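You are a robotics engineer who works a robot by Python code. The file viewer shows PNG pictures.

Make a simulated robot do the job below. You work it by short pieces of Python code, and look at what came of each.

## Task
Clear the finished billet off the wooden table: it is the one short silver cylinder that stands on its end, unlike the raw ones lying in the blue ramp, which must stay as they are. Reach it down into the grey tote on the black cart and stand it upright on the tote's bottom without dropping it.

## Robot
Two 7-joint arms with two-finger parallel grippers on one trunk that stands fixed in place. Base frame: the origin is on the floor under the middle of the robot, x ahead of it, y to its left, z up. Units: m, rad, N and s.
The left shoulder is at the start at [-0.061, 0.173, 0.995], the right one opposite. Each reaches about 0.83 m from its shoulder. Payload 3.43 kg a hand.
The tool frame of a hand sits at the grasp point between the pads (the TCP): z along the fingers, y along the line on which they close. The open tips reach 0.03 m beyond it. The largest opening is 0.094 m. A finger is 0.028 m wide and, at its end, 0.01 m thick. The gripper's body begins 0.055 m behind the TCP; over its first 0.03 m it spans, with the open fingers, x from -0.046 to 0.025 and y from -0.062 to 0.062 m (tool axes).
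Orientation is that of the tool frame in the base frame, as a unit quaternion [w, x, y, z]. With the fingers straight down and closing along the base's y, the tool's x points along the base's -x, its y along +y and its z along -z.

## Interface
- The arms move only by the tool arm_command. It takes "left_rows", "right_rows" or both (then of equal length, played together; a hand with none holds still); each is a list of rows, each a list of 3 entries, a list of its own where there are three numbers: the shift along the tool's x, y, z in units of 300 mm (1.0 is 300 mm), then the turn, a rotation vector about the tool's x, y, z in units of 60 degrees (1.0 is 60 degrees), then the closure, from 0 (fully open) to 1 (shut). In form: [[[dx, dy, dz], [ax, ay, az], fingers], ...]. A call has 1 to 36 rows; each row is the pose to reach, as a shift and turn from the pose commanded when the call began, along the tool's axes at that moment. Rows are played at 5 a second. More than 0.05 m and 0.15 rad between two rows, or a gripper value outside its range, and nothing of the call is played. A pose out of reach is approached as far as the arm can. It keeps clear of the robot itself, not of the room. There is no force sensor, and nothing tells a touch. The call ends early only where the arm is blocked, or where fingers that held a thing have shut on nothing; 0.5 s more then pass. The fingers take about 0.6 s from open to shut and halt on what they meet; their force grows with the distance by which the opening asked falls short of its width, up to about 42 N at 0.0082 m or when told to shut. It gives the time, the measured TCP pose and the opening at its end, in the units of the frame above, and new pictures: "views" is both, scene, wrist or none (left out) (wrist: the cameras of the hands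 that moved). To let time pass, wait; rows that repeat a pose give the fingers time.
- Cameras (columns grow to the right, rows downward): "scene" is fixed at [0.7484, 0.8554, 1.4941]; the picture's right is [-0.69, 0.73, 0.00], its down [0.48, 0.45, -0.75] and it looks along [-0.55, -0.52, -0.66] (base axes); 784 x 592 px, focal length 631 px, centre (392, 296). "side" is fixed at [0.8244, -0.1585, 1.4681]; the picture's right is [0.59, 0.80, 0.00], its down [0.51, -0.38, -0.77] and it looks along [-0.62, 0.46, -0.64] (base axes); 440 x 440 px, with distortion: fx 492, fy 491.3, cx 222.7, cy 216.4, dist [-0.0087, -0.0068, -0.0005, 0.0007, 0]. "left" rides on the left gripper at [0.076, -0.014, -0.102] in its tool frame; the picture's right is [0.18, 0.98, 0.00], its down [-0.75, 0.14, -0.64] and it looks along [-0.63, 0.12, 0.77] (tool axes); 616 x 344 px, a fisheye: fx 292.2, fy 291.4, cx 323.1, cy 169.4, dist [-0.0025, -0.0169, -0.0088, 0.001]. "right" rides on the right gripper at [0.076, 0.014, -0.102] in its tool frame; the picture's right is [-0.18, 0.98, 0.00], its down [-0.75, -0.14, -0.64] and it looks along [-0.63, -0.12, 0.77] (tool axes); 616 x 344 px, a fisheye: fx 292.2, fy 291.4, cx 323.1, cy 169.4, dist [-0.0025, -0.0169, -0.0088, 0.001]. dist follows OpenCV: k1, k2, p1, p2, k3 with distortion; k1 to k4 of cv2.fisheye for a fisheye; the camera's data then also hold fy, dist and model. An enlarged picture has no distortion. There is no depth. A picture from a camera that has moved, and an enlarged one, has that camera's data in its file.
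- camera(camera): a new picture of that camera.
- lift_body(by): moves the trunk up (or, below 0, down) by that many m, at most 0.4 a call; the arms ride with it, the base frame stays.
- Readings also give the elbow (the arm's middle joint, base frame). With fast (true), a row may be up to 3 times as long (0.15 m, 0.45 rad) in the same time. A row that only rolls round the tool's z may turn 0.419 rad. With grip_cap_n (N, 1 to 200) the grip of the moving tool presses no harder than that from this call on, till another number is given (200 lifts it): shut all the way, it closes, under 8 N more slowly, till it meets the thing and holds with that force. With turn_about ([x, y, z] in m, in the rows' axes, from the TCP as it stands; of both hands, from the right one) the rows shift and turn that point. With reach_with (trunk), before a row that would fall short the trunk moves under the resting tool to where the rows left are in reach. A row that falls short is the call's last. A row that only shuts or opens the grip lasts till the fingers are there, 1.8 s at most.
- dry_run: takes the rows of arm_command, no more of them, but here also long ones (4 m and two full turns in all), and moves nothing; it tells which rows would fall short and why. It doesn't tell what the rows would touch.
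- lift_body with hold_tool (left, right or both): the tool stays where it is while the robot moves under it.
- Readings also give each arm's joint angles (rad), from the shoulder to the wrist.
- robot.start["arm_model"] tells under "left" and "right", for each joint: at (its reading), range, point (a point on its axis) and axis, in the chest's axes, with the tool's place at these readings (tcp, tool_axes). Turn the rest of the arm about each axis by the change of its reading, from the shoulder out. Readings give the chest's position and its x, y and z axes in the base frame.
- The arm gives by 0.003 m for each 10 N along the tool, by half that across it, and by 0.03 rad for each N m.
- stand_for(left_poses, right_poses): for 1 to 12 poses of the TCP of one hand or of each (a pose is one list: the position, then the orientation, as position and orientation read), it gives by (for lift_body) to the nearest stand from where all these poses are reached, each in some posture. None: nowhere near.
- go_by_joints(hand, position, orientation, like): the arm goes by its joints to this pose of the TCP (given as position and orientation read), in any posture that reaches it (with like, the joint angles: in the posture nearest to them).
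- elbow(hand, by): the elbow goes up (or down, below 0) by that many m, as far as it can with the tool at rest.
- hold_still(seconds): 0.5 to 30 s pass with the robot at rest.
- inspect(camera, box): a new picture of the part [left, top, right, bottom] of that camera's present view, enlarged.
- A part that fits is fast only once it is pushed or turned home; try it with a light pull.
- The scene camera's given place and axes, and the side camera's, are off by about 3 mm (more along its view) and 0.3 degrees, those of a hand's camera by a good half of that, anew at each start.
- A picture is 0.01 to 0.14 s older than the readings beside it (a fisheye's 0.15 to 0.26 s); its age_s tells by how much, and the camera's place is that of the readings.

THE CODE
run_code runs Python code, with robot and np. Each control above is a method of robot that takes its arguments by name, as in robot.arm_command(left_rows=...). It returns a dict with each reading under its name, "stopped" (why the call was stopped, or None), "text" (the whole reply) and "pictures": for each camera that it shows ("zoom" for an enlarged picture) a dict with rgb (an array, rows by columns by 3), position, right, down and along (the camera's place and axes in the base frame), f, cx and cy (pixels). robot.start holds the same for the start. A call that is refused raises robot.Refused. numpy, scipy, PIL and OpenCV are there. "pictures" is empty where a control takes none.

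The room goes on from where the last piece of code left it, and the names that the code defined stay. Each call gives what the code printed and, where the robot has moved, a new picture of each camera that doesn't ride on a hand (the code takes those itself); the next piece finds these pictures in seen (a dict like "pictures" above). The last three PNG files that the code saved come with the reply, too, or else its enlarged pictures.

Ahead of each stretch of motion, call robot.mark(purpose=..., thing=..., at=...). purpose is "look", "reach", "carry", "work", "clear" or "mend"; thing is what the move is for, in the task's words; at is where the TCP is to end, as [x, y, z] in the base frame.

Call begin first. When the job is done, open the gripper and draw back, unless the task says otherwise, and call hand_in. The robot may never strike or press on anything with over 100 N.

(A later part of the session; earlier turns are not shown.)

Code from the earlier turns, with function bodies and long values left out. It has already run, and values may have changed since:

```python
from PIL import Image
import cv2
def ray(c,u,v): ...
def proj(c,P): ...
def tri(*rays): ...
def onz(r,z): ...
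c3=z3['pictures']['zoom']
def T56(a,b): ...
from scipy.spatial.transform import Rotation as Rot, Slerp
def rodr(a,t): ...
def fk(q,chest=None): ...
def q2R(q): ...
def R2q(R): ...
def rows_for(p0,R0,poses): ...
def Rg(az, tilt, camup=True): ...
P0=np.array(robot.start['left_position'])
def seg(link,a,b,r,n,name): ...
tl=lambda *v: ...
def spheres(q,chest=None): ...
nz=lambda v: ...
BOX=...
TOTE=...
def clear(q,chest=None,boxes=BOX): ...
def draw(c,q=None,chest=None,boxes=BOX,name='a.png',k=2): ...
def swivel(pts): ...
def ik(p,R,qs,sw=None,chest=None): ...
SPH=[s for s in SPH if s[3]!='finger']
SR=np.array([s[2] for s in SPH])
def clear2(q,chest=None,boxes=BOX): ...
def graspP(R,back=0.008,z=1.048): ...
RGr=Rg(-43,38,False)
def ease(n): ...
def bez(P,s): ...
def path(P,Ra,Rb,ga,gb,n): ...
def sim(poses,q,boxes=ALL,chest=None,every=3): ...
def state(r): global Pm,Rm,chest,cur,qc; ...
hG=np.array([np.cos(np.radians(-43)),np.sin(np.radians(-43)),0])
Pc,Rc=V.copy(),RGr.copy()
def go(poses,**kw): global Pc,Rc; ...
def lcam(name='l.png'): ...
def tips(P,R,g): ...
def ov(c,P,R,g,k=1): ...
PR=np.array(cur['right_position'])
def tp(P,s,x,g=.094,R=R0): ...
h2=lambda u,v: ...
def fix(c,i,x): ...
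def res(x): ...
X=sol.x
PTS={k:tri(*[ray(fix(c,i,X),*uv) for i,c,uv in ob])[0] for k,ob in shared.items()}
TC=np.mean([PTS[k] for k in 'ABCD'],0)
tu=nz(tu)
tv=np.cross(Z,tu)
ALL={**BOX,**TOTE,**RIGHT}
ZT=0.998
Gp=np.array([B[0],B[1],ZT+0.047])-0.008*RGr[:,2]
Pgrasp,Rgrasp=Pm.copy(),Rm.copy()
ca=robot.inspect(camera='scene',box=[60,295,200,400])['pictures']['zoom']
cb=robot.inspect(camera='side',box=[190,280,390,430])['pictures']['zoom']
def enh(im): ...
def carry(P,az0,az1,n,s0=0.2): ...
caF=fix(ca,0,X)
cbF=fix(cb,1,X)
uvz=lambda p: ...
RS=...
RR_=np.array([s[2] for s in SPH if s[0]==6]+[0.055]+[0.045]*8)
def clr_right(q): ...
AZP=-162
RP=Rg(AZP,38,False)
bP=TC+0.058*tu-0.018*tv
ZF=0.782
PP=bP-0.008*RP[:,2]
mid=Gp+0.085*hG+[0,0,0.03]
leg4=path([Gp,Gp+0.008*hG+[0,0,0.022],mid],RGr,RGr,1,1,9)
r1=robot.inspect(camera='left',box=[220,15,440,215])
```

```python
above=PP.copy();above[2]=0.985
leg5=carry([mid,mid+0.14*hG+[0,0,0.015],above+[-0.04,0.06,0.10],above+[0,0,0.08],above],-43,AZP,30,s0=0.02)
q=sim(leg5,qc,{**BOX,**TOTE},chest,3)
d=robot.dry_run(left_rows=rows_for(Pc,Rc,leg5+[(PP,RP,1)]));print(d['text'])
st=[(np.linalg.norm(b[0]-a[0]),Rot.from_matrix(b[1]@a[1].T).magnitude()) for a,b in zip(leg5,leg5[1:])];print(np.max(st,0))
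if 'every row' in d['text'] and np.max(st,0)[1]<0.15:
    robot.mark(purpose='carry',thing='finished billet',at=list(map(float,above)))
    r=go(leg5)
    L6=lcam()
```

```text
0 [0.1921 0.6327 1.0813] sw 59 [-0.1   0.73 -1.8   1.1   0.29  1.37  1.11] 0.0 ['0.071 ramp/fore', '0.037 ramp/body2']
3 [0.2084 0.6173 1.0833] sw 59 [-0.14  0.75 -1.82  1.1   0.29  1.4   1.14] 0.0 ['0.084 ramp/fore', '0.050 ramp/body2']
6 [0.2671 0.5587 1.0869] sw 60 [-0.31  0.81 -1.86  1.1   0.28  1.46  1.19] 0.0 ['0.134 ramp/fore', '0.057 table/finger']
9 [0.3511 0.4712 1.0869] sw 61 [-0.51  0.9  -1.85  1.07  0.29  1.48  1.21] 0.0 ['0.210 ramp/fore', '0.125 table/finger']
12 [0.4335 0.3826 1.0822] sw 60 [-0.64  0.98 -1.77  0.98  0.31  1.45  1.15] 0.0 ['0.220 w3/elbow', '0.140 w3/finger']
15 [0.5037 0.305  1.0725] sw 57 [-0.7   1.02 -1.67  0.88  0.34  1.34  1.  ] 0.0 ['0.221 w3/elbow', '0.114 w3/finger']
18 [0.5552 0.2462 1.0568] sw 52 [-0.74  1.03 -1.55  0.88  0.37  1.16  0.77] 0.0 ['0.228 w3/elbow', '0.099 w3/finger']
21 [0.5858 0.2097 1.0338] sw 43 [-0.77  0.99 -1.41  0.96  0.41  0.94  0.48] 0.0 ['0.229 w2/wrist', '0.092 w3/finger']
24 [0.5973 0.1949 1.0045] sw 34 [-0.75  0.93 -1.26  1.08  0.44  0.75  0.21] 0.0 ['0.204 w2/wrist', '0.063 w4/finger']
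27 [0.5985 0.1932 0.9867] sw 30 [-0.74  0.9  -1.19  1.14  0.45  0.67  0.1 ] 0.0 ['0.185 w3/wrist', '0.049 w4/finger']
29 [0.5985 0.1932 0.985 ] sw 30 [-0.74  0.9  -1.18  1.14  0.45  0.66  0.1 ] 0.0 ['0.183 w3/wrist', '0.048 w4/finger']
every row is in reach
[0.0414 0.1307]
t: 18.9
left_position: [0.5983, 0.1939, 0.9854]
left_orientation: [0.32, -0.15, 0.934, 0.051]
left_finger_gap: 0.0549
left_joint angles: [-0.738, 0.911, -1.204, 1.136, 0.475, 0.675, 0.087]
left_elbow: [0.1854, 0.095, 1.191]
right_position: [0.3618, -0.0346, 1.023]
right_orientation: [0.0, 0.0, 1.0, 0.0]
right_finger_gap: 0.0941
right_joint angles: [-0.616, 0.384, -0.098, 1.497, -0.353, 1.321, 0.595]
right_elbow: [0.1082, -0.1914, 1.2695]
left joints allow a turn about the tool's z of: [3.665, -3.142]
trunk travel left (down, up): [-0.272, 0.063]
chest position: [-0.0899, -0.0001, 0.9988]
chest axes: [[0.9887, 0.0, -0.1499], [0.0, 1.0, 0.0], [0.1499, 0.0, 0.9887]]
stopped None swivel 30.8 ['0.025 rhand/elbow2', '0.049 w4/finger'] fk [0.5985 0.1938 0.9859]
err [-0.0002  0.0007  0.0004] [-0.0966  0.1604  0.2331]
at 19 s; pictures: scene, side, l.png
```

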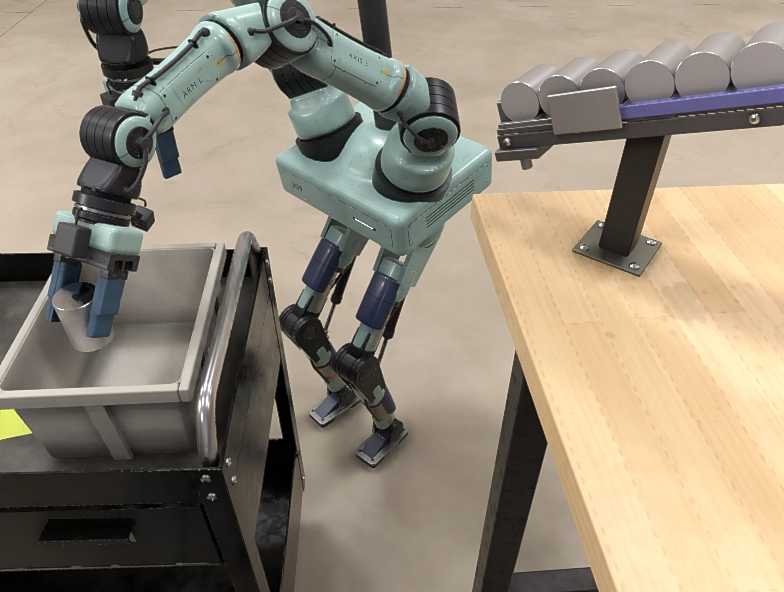

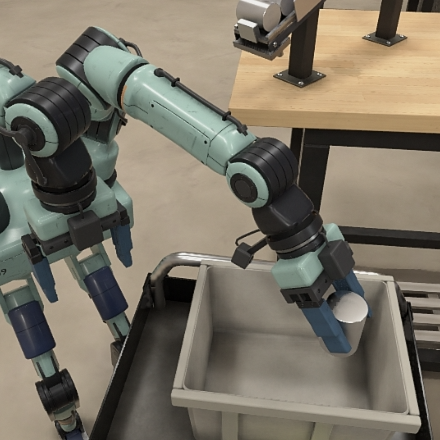

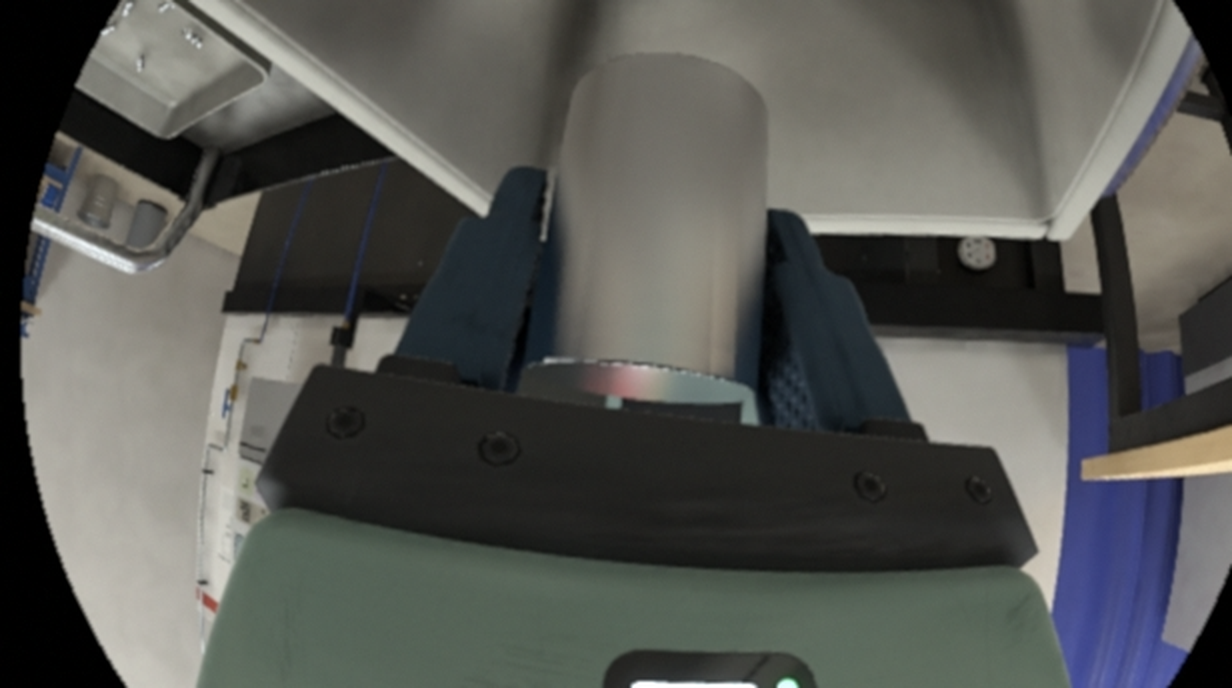

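```python
low=PP+[0,0,0.012]
leg6=path([above,low],RP,RP,1,1,12)
q=sim(leg6,qc,TOTE,chest,2);print(clr_right(q))
assert clr_right(q)>0.025
robot.mark(purpose='carry',thing='finished billet',at=list(map(float,low)))
r=go(leg6)
L7=lcam()
c12=robot.inspect(camera='side',box=[250,290,400,430])['pictures']['zoom'];Image.fromarray(c12['rgb']).resize((880,880),Image.LANCZOS).save('b.png')
im=cv2.resize(L7['rgb'],None,fx=2,fy=2,interpolation=cv2.INTER_CUBIC)
Image.fromarray(enh(im)).save('a.png')
```

```text
0 [0.5985 0.1932 0.9836] sw 31 [-0.74  0.91 -1.2   1.15  0.48  0.66  0.08] 0.0 ['0.182 w3/wrist', '0.047 w4/finger']
2 [0.5985 0.1932 0.962 ] sw 30 [-0.73  0.93 -1.18  1.18  0.49  0.61  0.07] 0.0 ['0.160 w3/wrist', '0.035 w1/finger']
4 [0.5985 0.1932 0.9314] sw 29 [-0.71  0.95 -1.14  1.23  0.51  0.53  0.05] 0.0 ['0.131 w3/wrist', '0.030 w1/finger']
6 [0.5985 0.1932 0.9008] sw 29 [-0.68  0.98 -1.1   1.26  0.53  0.46  0.04] 0.0 ['0.101 w3/wrist', '0.030 w1/finger']
8 [0.5985 0.1932 0.8702] sw 28 [-0.64  1.01 -1.06  1.28  0.55  0.4   0.02] 0.0 ['0.072 w3/wrist', '0.029 w3/body']
10 [0.5985 0.1932 0.8487] sw 28 [-0.62  1.04 -1.02  1.28  0.57  0.35  0.01] 0.0 ['0.053 w3/wrist', '0.028 w3/body']
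11 [0.5985 0.1932 0.8473] sw 28 [-0.62  1.04 -1.02  1.28  0.57  0.35  0.01] 0.0 ['0.051 w3/wrist', '0.028 w3/body']
0.03675988048871695
t: 21.8
left_position: [0.5985, 0.1921, 0.8455]
left_orientation: [0.321, -0.146, 0.934, 0.049]
left_finger_gap: 0.0549
left_joint angles: [-0.609, 1.035, -1.007, 1.279, 0.539, 0.351, 0.03]
left_elbow: [0.2136, 0.091, 1.1403]
right_position: [0.3618, -0.0345, 1.023]
right_orientation: [0.0, 0.0, 1.0, 0.0]
right_finger_gap: 0.0941
right_joint angles: [-0.616, 0.384, -0.098, 1.497, -0.353, 1.321, 0.595]
right_elbow: [0.1082, -0.1914, 1.2695]
left joints allow a turn about the tool's z of: [4.189, -2.793]
trunk travel left (down, up): [-0.272, 0.063]
chest position: [-0.0899, -0.0, 0.9988]
chest axes: [[0.9887, 0.0, -0.1499], [0.0, 1.0, -0.0001], [0.1499, 0.0001, 0.9887]]
stopped None swivel 26.8 ['0.011 rhand/elbow', '0.028 w3/body'] fk [0.599  0.1926 0.8472]
err [-0.     -0.0011 -0.0018] [-0.1464  0.0429 -0.2746]
at 22 s; pictures: scene, side, l.png, b.png, a.png
```

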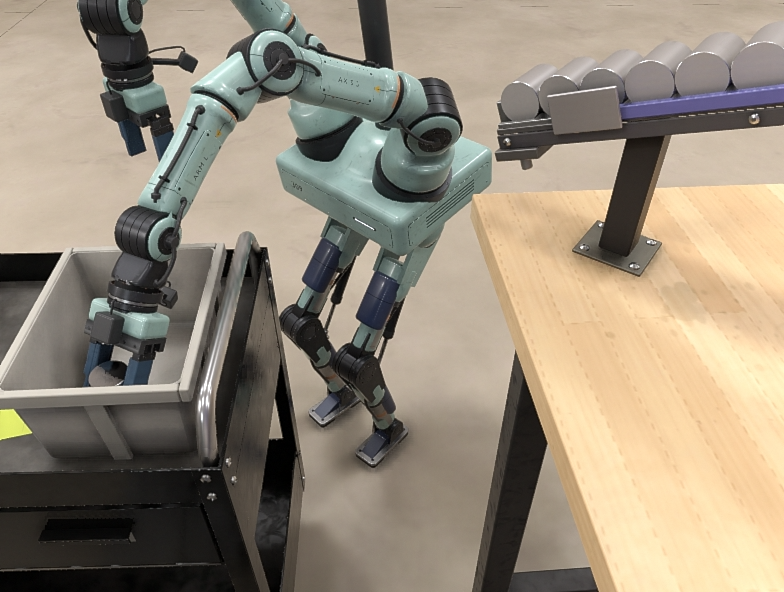

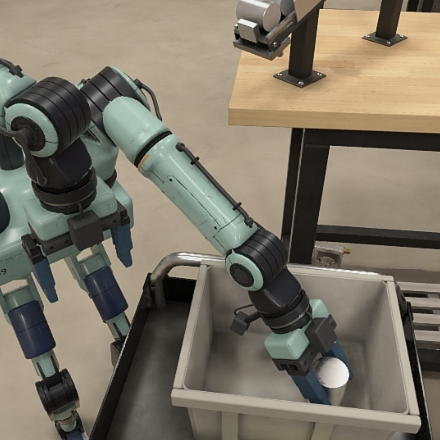

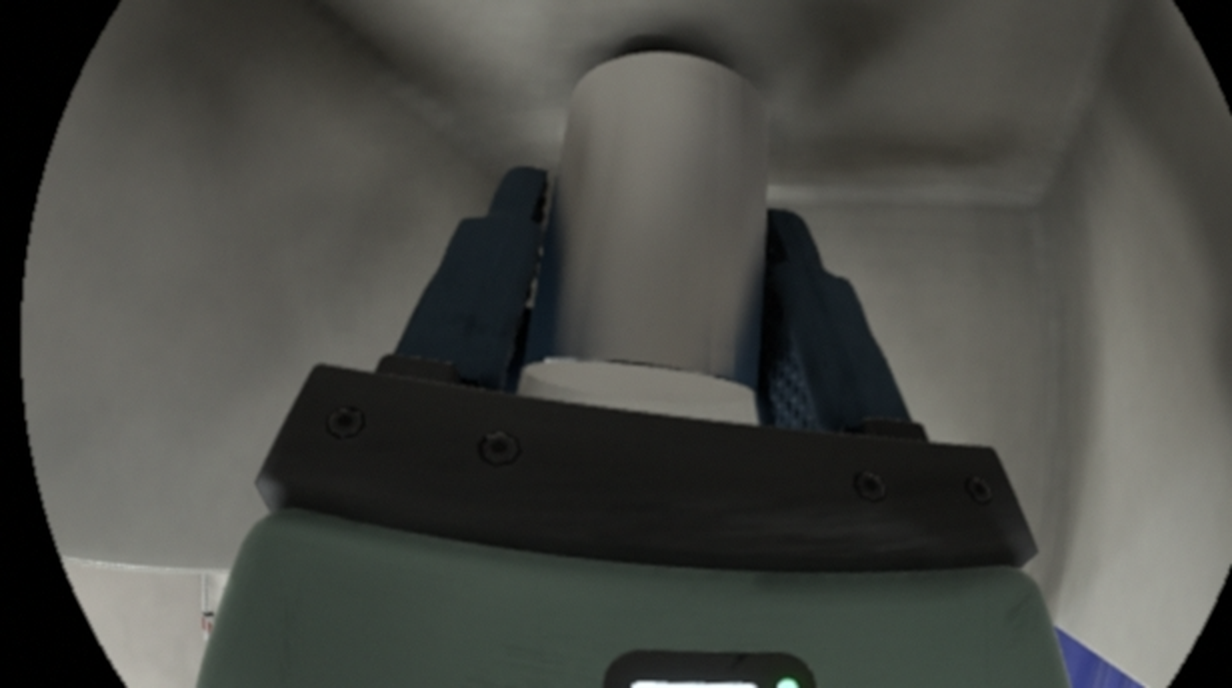

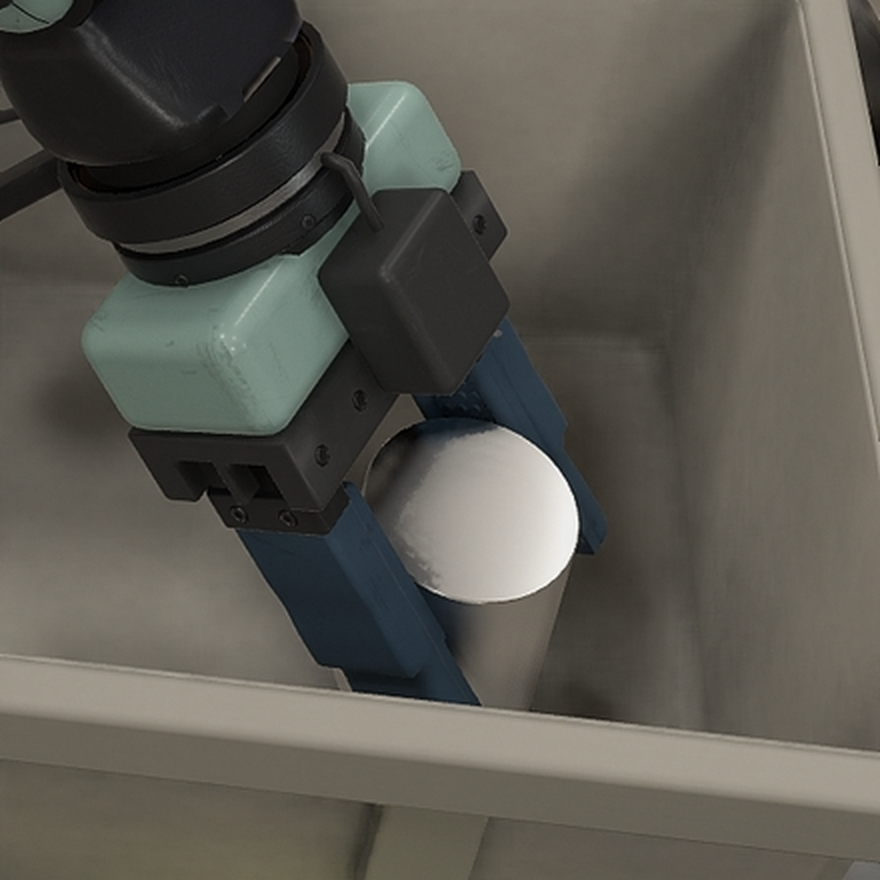

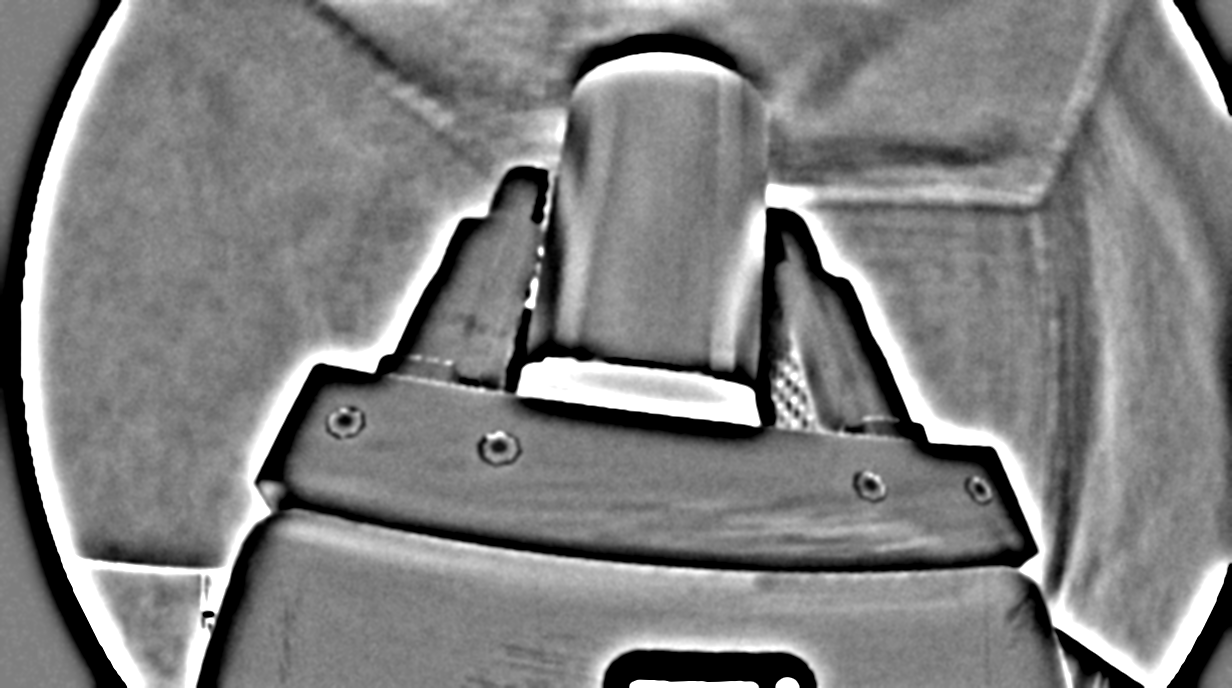

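```python
L7F=fix(L7,2,X)
print(tri(ray(L7F,*h2(1042,203)),ray(cbF,*h2(762,442))))
for z in (0.778,0.781,0.784,0.787):
    print(z,[uvz(onz(ray(L7F,*h2(*p)),z)) for p in ((850,200),(1000,203),(1075,135),(345,30),(440,120))])
print('billet bottom',Pm[2]-(Pgrasp[2]-ZT),'right clearance',clr_right(qc))
r1=robot.inspect(camera='left',box=[270,0,400,80])
```

```text
(array([0.566 , 0.324 , 0.7837]), [np.float64(0.0004678719186693777), np.float64(0.00046787191866937155)])
0.778 [array([0.1398, 0.0255]), array([0.14  , 0.0846]), array([0.0909, 0.1019]), array([ 0.0079, -0.0999]), array([ 0.0606, -0.1036])]
0.781 [array([0.1341, 0.0256]), array([0.1342, 0.0831]), array([0.0866, 0.0999]), array([ 0.006 , -0.0961]), array([ 0.0571, -0.0998])]
0.784 [array([0.1283, 0.0258]), array([0.1285, 0.0816]), array([0.0822, 0.0979]), array([ 0.004 , -0.0924]), array([ 0.0536, -0.0959])]
0.787 [array([0.1226, 0.026 ]), array([0.1227, 0.08  ]), array([0.0779, 0.0958]), array([ 0.002 , -0.0886]), array([ 0.0501, -0.092 ])]
billet bottom 0.7917 right clearance 0.038196327956777146
at 22 s; pictures: 055_zoom.png
```

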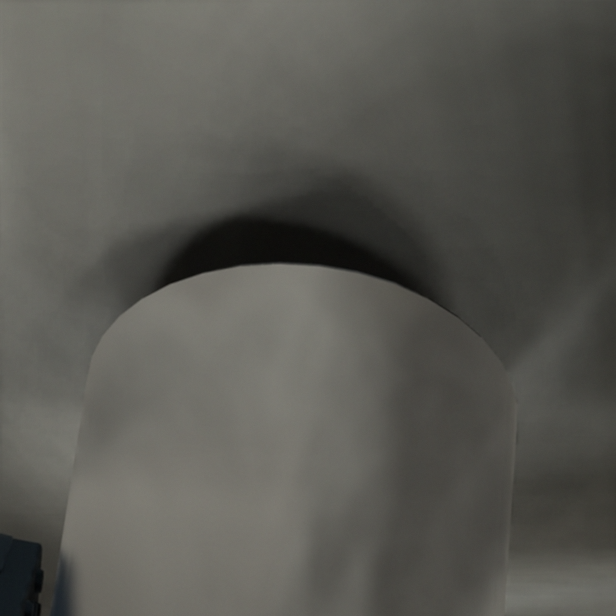

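```python
fin=PP.copy();fin[2]=0.8362
robot.mark(purpose='carry',thing='finished billet',at=list(map(float,fin)))
r=go(path([low,fin],RP,RP,1,1,5))
r1=robot.inspect(camera='left',box=[270,0,400,80])
r1=robot.inspect(camera='left',box=[220,15,440,215])
```

```text
t: 23.2
left_position: [0.5983, 0.1945, 0.836]
left_orientation: [0.32, -0.147, 0.935, 0.05]
left_finger_gap: 0.0549
left_joint angles: [-0.593, 1.047, -0.988, 1.283, 0.543, 0.328, 0.024]
left_elbow: [0.2208, 0.095, 1.135]
right_position: [0.3618, -0.0345, 1.023]
right_orientation: [0.0, 0.0, 1.0, 0.0]
right_finger_gap: 0.0941
right_joint angles: [-0.616, 0.384, -0.098, 1.497, -0.353, 1.321, 0.595]
right_elbow: [0.1082, -0.1914, 1.2695]
left joints allow a turn about the tool's z of: [4.189, -2.618]
trunk travel left (down, up): [-0.272, 0.063]
chest position: [-0.0899, -0.0, 0.9988]
chest axes: [[0.9887, 0.0, -0.1499], [0.0, 1.0, -0.0001], [0.1499, 0.0001, 0.9887]]
stopped None swivel 26.3 ['0.010 rhand/elbow', '0.028 w3/body'] fk [0.5984 0.1934 0.8353]
err [-0.0002  0.0013 -0.0002] [-0.0989  0.1978 -0.1417]
at 23 s; pictures: scene, side, 057_zoom.png, 058_zoom.png
```

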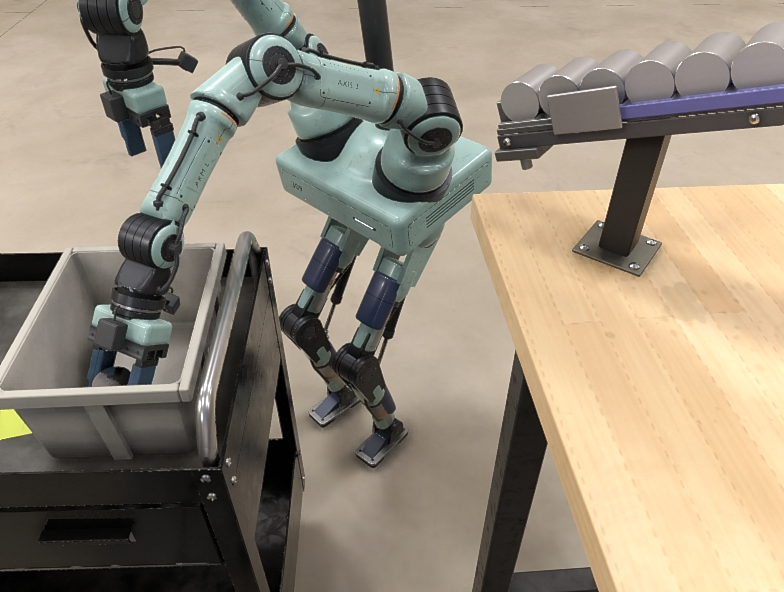

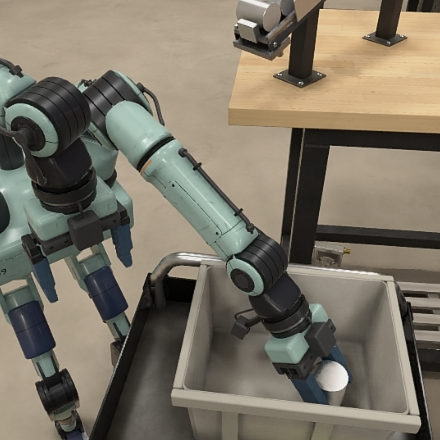

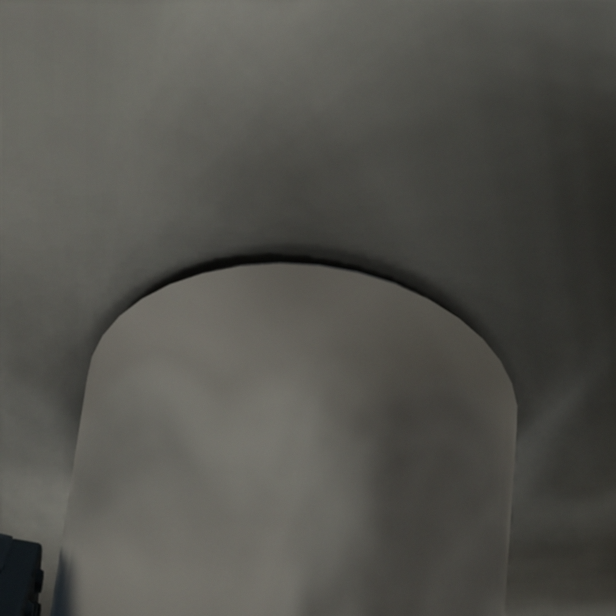

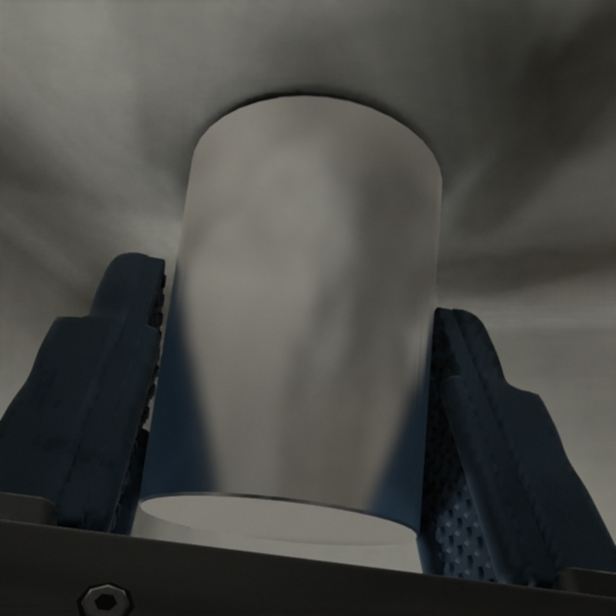

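```python
fin2=fin-[0,0,0.0032]
robot.mark(purpose='carry',thing='finished billet',at=list(map(float,fin2)))
r=go([(fin-[0,0,0.0018],RP,1),(fin2,RP,1)])
r1=robot.inspect(camera='left',box=[270,0,400,80])
r1=robot.inspect(camera='left',box=[220,15,440,215])
```

```text
t: 23.8
left_position: [0.5982, 0.1944, 0.836]
left_orientation: [0.321, -0.147, 0.934, 0.052]
left_finger_gap: 0.0549
left_joint angles: [-0.593, 1.047, -0.99, 1.283, 0.543, 0.325, 0.024]
left_elbow: [0.219, 0.0928, 1.1339]
right_position: [0.3616, -0.0346, 1.0231]
right_orientation: [0.0, 0.0, 1.0, 0.0]
right_finger_gap: 0.0941
right_joint angles: [-0.616, 0.384, -0.098, 1.497, -0.353, 1.321, 0.595]
right_elbow: [0.1082, -0.1914, 1.2695]
left joints allow a turn about the tool's z of: [4.189, -2.618]
trunk travel left (down, up): [-0.272, 0.063]
chest position: [-0.0901, -0.0001, 0.9988]
chest axes: [[0.9887, 0.0, -0.1496], [0.0, 1.0, 0.0], [0.1496, 0.0, 0.9887]]
stopped None swivel 26.4 ['0.011 rhand/elbow', '0.027 w3/body'] fk [0.5987 0.1943 0.8363]
err [-0.0003  0.0012  0.003 ] [ 0.1379  0.0879 -0.057 ]
at 24 s; pictures: scene, side, 061_zoom.png, 062_zoom.png
```

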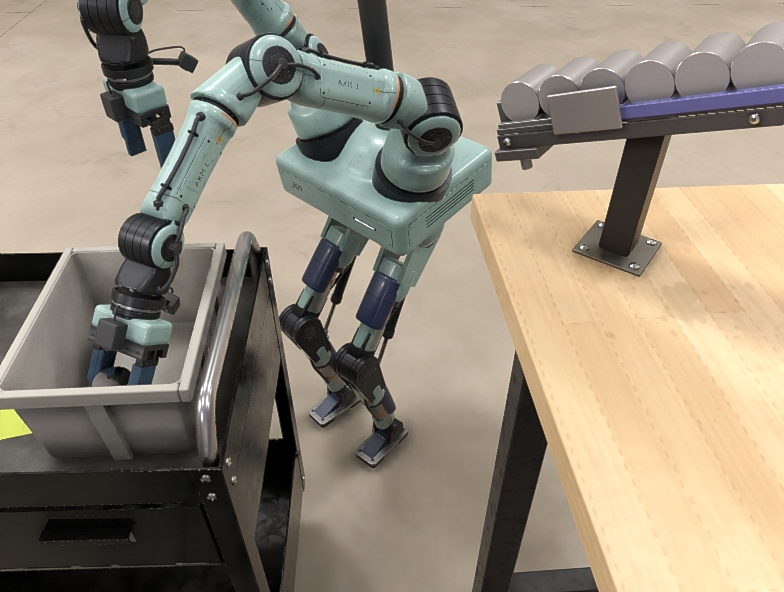

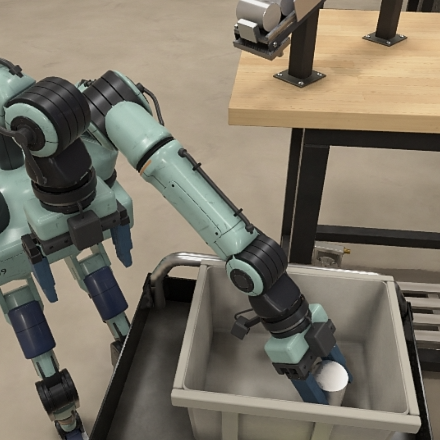

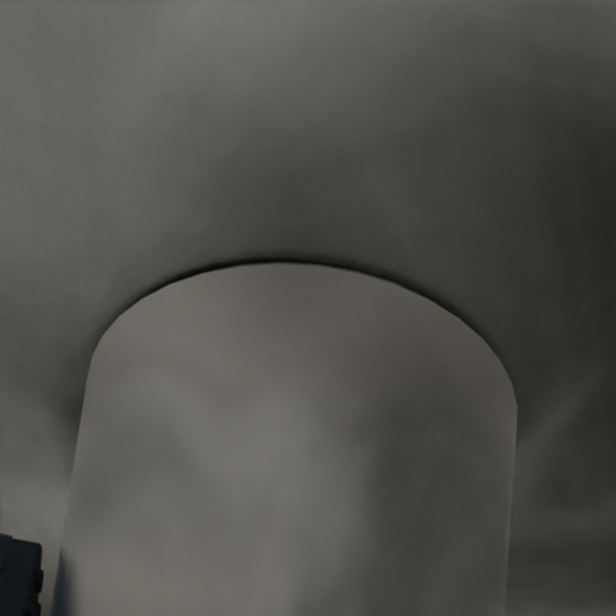

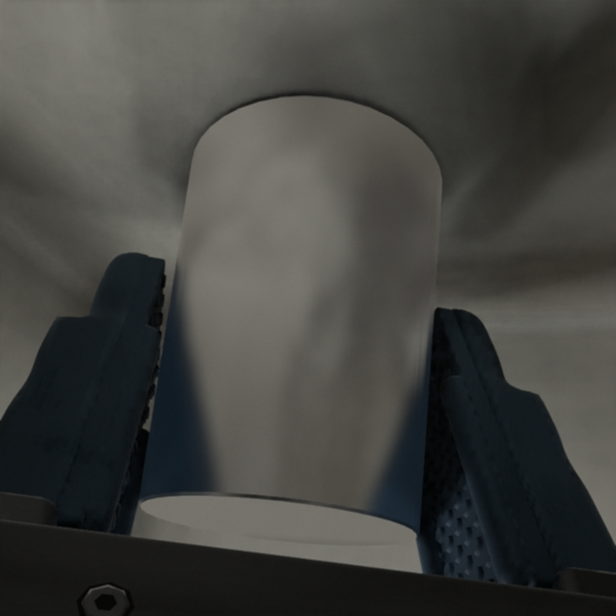

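```python
end=fin2.copy();end[2]=1.04
up=[(p,R,0.18*float(np.clip((1.02-p[2])/0.07,0,1))) for p,R,g in path([fin2,end],RP,RP,0,0,13)]
q=sim(up,qc,TOTE,chest,3);print(clr_right(q))
assert clr_right(q)>0.02
robot.mark(purpose='clear',thing='finished billet',at=list(map(float,end)))
r=go([(fin2,RP,0.18)])
assert r['left_finger_gap']>0.07
r=go(up)
cs=robot.inspect(camera='side',box=[270,330,390,430])['pictures']['zoom']
cc=robot.inspect(camera='scene',box=[60,335,170,415])['pictures']['zoom']
cr_=robot.inspect(camera='scene',box=[470,0,784,320])['pictures']['zoom']
```

```text
0 [0.5985 0.1932 0.8347] sw 27 [-0.59  1.05 -0.99  1.28  0.54  0.32  0.03] 0.0 ['0.041 w3/wrist', '0.028 w3/body']
3 [0.5985 0.1932 0.8835] sw 28 [-0.65  0.99 -1.06  1.27  0.51  0.42  0.05] 0.0 ['0.085 w3/wrist', '0.030 w1/finger']
6 [0.5985 0.1932 0.9472] sw 29 [-0.71  0.93 -1.14  1.2   0.47  0.57  0.08] 0.0 ['0.146 w3/wrist', '0.030 w1/finger']
9 [0.5985 0.1932 1.0108] sw 30 [-0.74  0.88 -1.2   1.08  0.43  0.73  0.11] 0.0 ['0.209 w3/wrist', '0.067 w4/finger']
12 [0.5985 0.1932 1.04  ] sw 30 [-0.74  0.87 -1.22  1.    0.42  0.82  0.13] 0.0 ['0.238 w3/wrist', '0.092 w4/finger']
0.06528741838750435
t: 24.4
left_position: [0.5973, 0.193, 0.8342]
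left_orientation: [0.322, -0.146, 0.934, 0.051]
left_finger_gap: 0.0768
left_joint angles: [-0.592, 1.051, -0.988, 1.283, 0.543, 0.319, 0.024]
left_elbow: [0.2236, 0.098, 1.1331]
right_position: [0.3616, -0.0346, 1.023]
right_orientation: [0.0, 0.0, 1.0, 0.0]
right_finger_gap: 0.0941
right_joint angles: [-0.616, 0.384, -0.098, 1.497, -0.353, 1.321, 0.595]
right_elbow: [0.1082, -0.1914, 1.2695]
left joints allow a turn about the tool's z of: [4.189, -2.618]
trunk travel left (down, up): [-0.272, 0.063]
chest position: [-0.0901, -0.0001, 0.9988]
chest axes: [[0.9887, 0.0, -0.1497], [0.0, 1.0, 0.0], [0.1497, 0.0, 0.9887]]
stopped None swivel 26.5 ['0.010 rhand/elbow', '0.028 w3/body'] fk [0.599  0.1937 0.8343]
err [-0.0012 -0.0002  0.0012] [ 0.0847 -0.0303 -0.2066]
t: 27.6
left_position: [0.5984, 0.1921, 1.0378]
left_orientation: [0.321, -0.148, 0.934, 0.052]
left_finger_gap: 0.0918
left_joint angles: [-0.738, 0.876, -1.234, 1.005, 0.435, 0.82, 0.12]
left_elbow: [0.1852, 0.1032, 1.1978]
right_position: [0.3616, -0.0346, 1.023]
right_orientation: [0.0, 0.0, 1.0, 0.0]
right_finger_gap: 0.0941
right_joint angles: [-0.616, 0.384, -0.098, 1.501, -0.353, 1.318, 0.597]
right_elbow: [0.111, -0.1922, 1.2726]
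left joints allow a turn about the tool's z of: [3.665, -3.142]
trunk travel left (down, up): [-0.272, 0.063]
chest position: [-0.0899, -0.0001, 0.9996]
chest axes: [[0.9888, 0.0, -0.1491], [0.0, 1.0, 0.0], [0.1491, 0.0, 0.9888]]
stopped None swivel 31.4 ['0.032 rhand/elbow2', '0.091 w4/finger'] fk [0.5992 0.1929 1.0393]
err [-0.0001 -0.0011 -0.0022] [0.101  0.082  0.0501]
at 28 s; pictures: scene, side, 066_zoom.png, 067_zoom.png, 068_zoom.png
```

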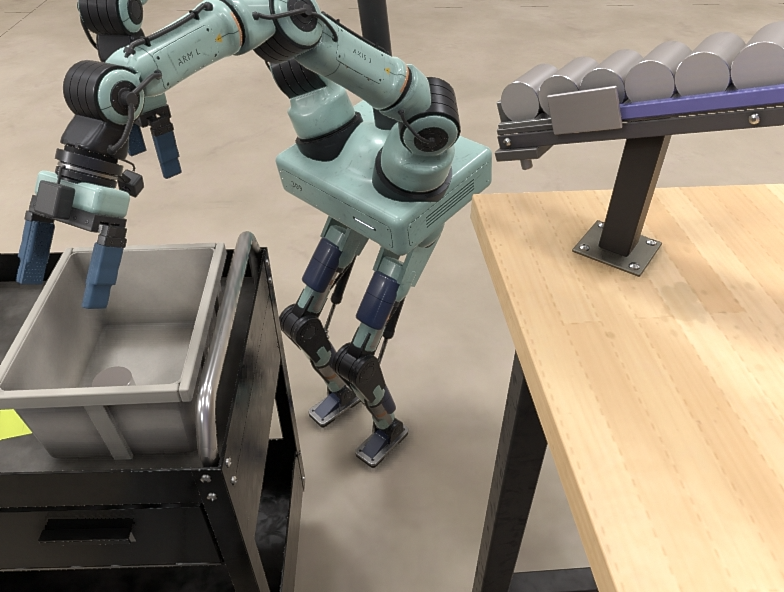

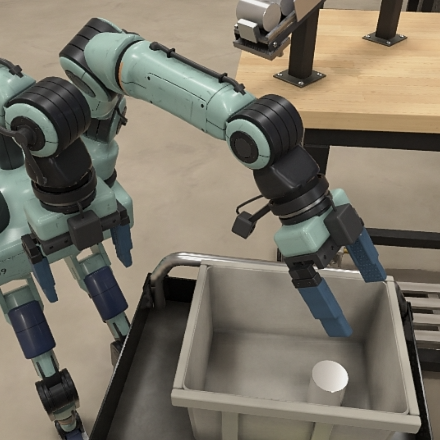

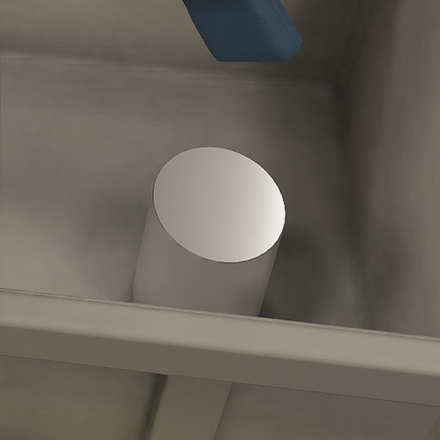

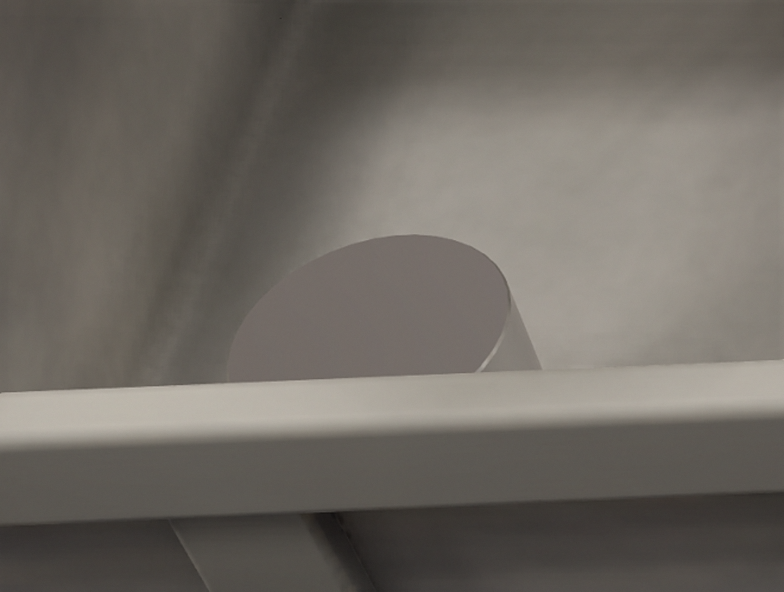

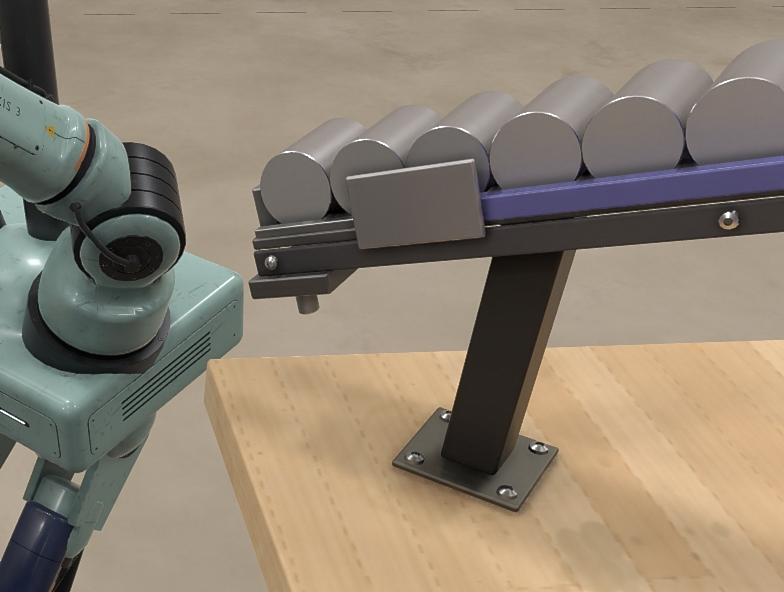

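Request:
hand_in()

```text
Handed in.
```

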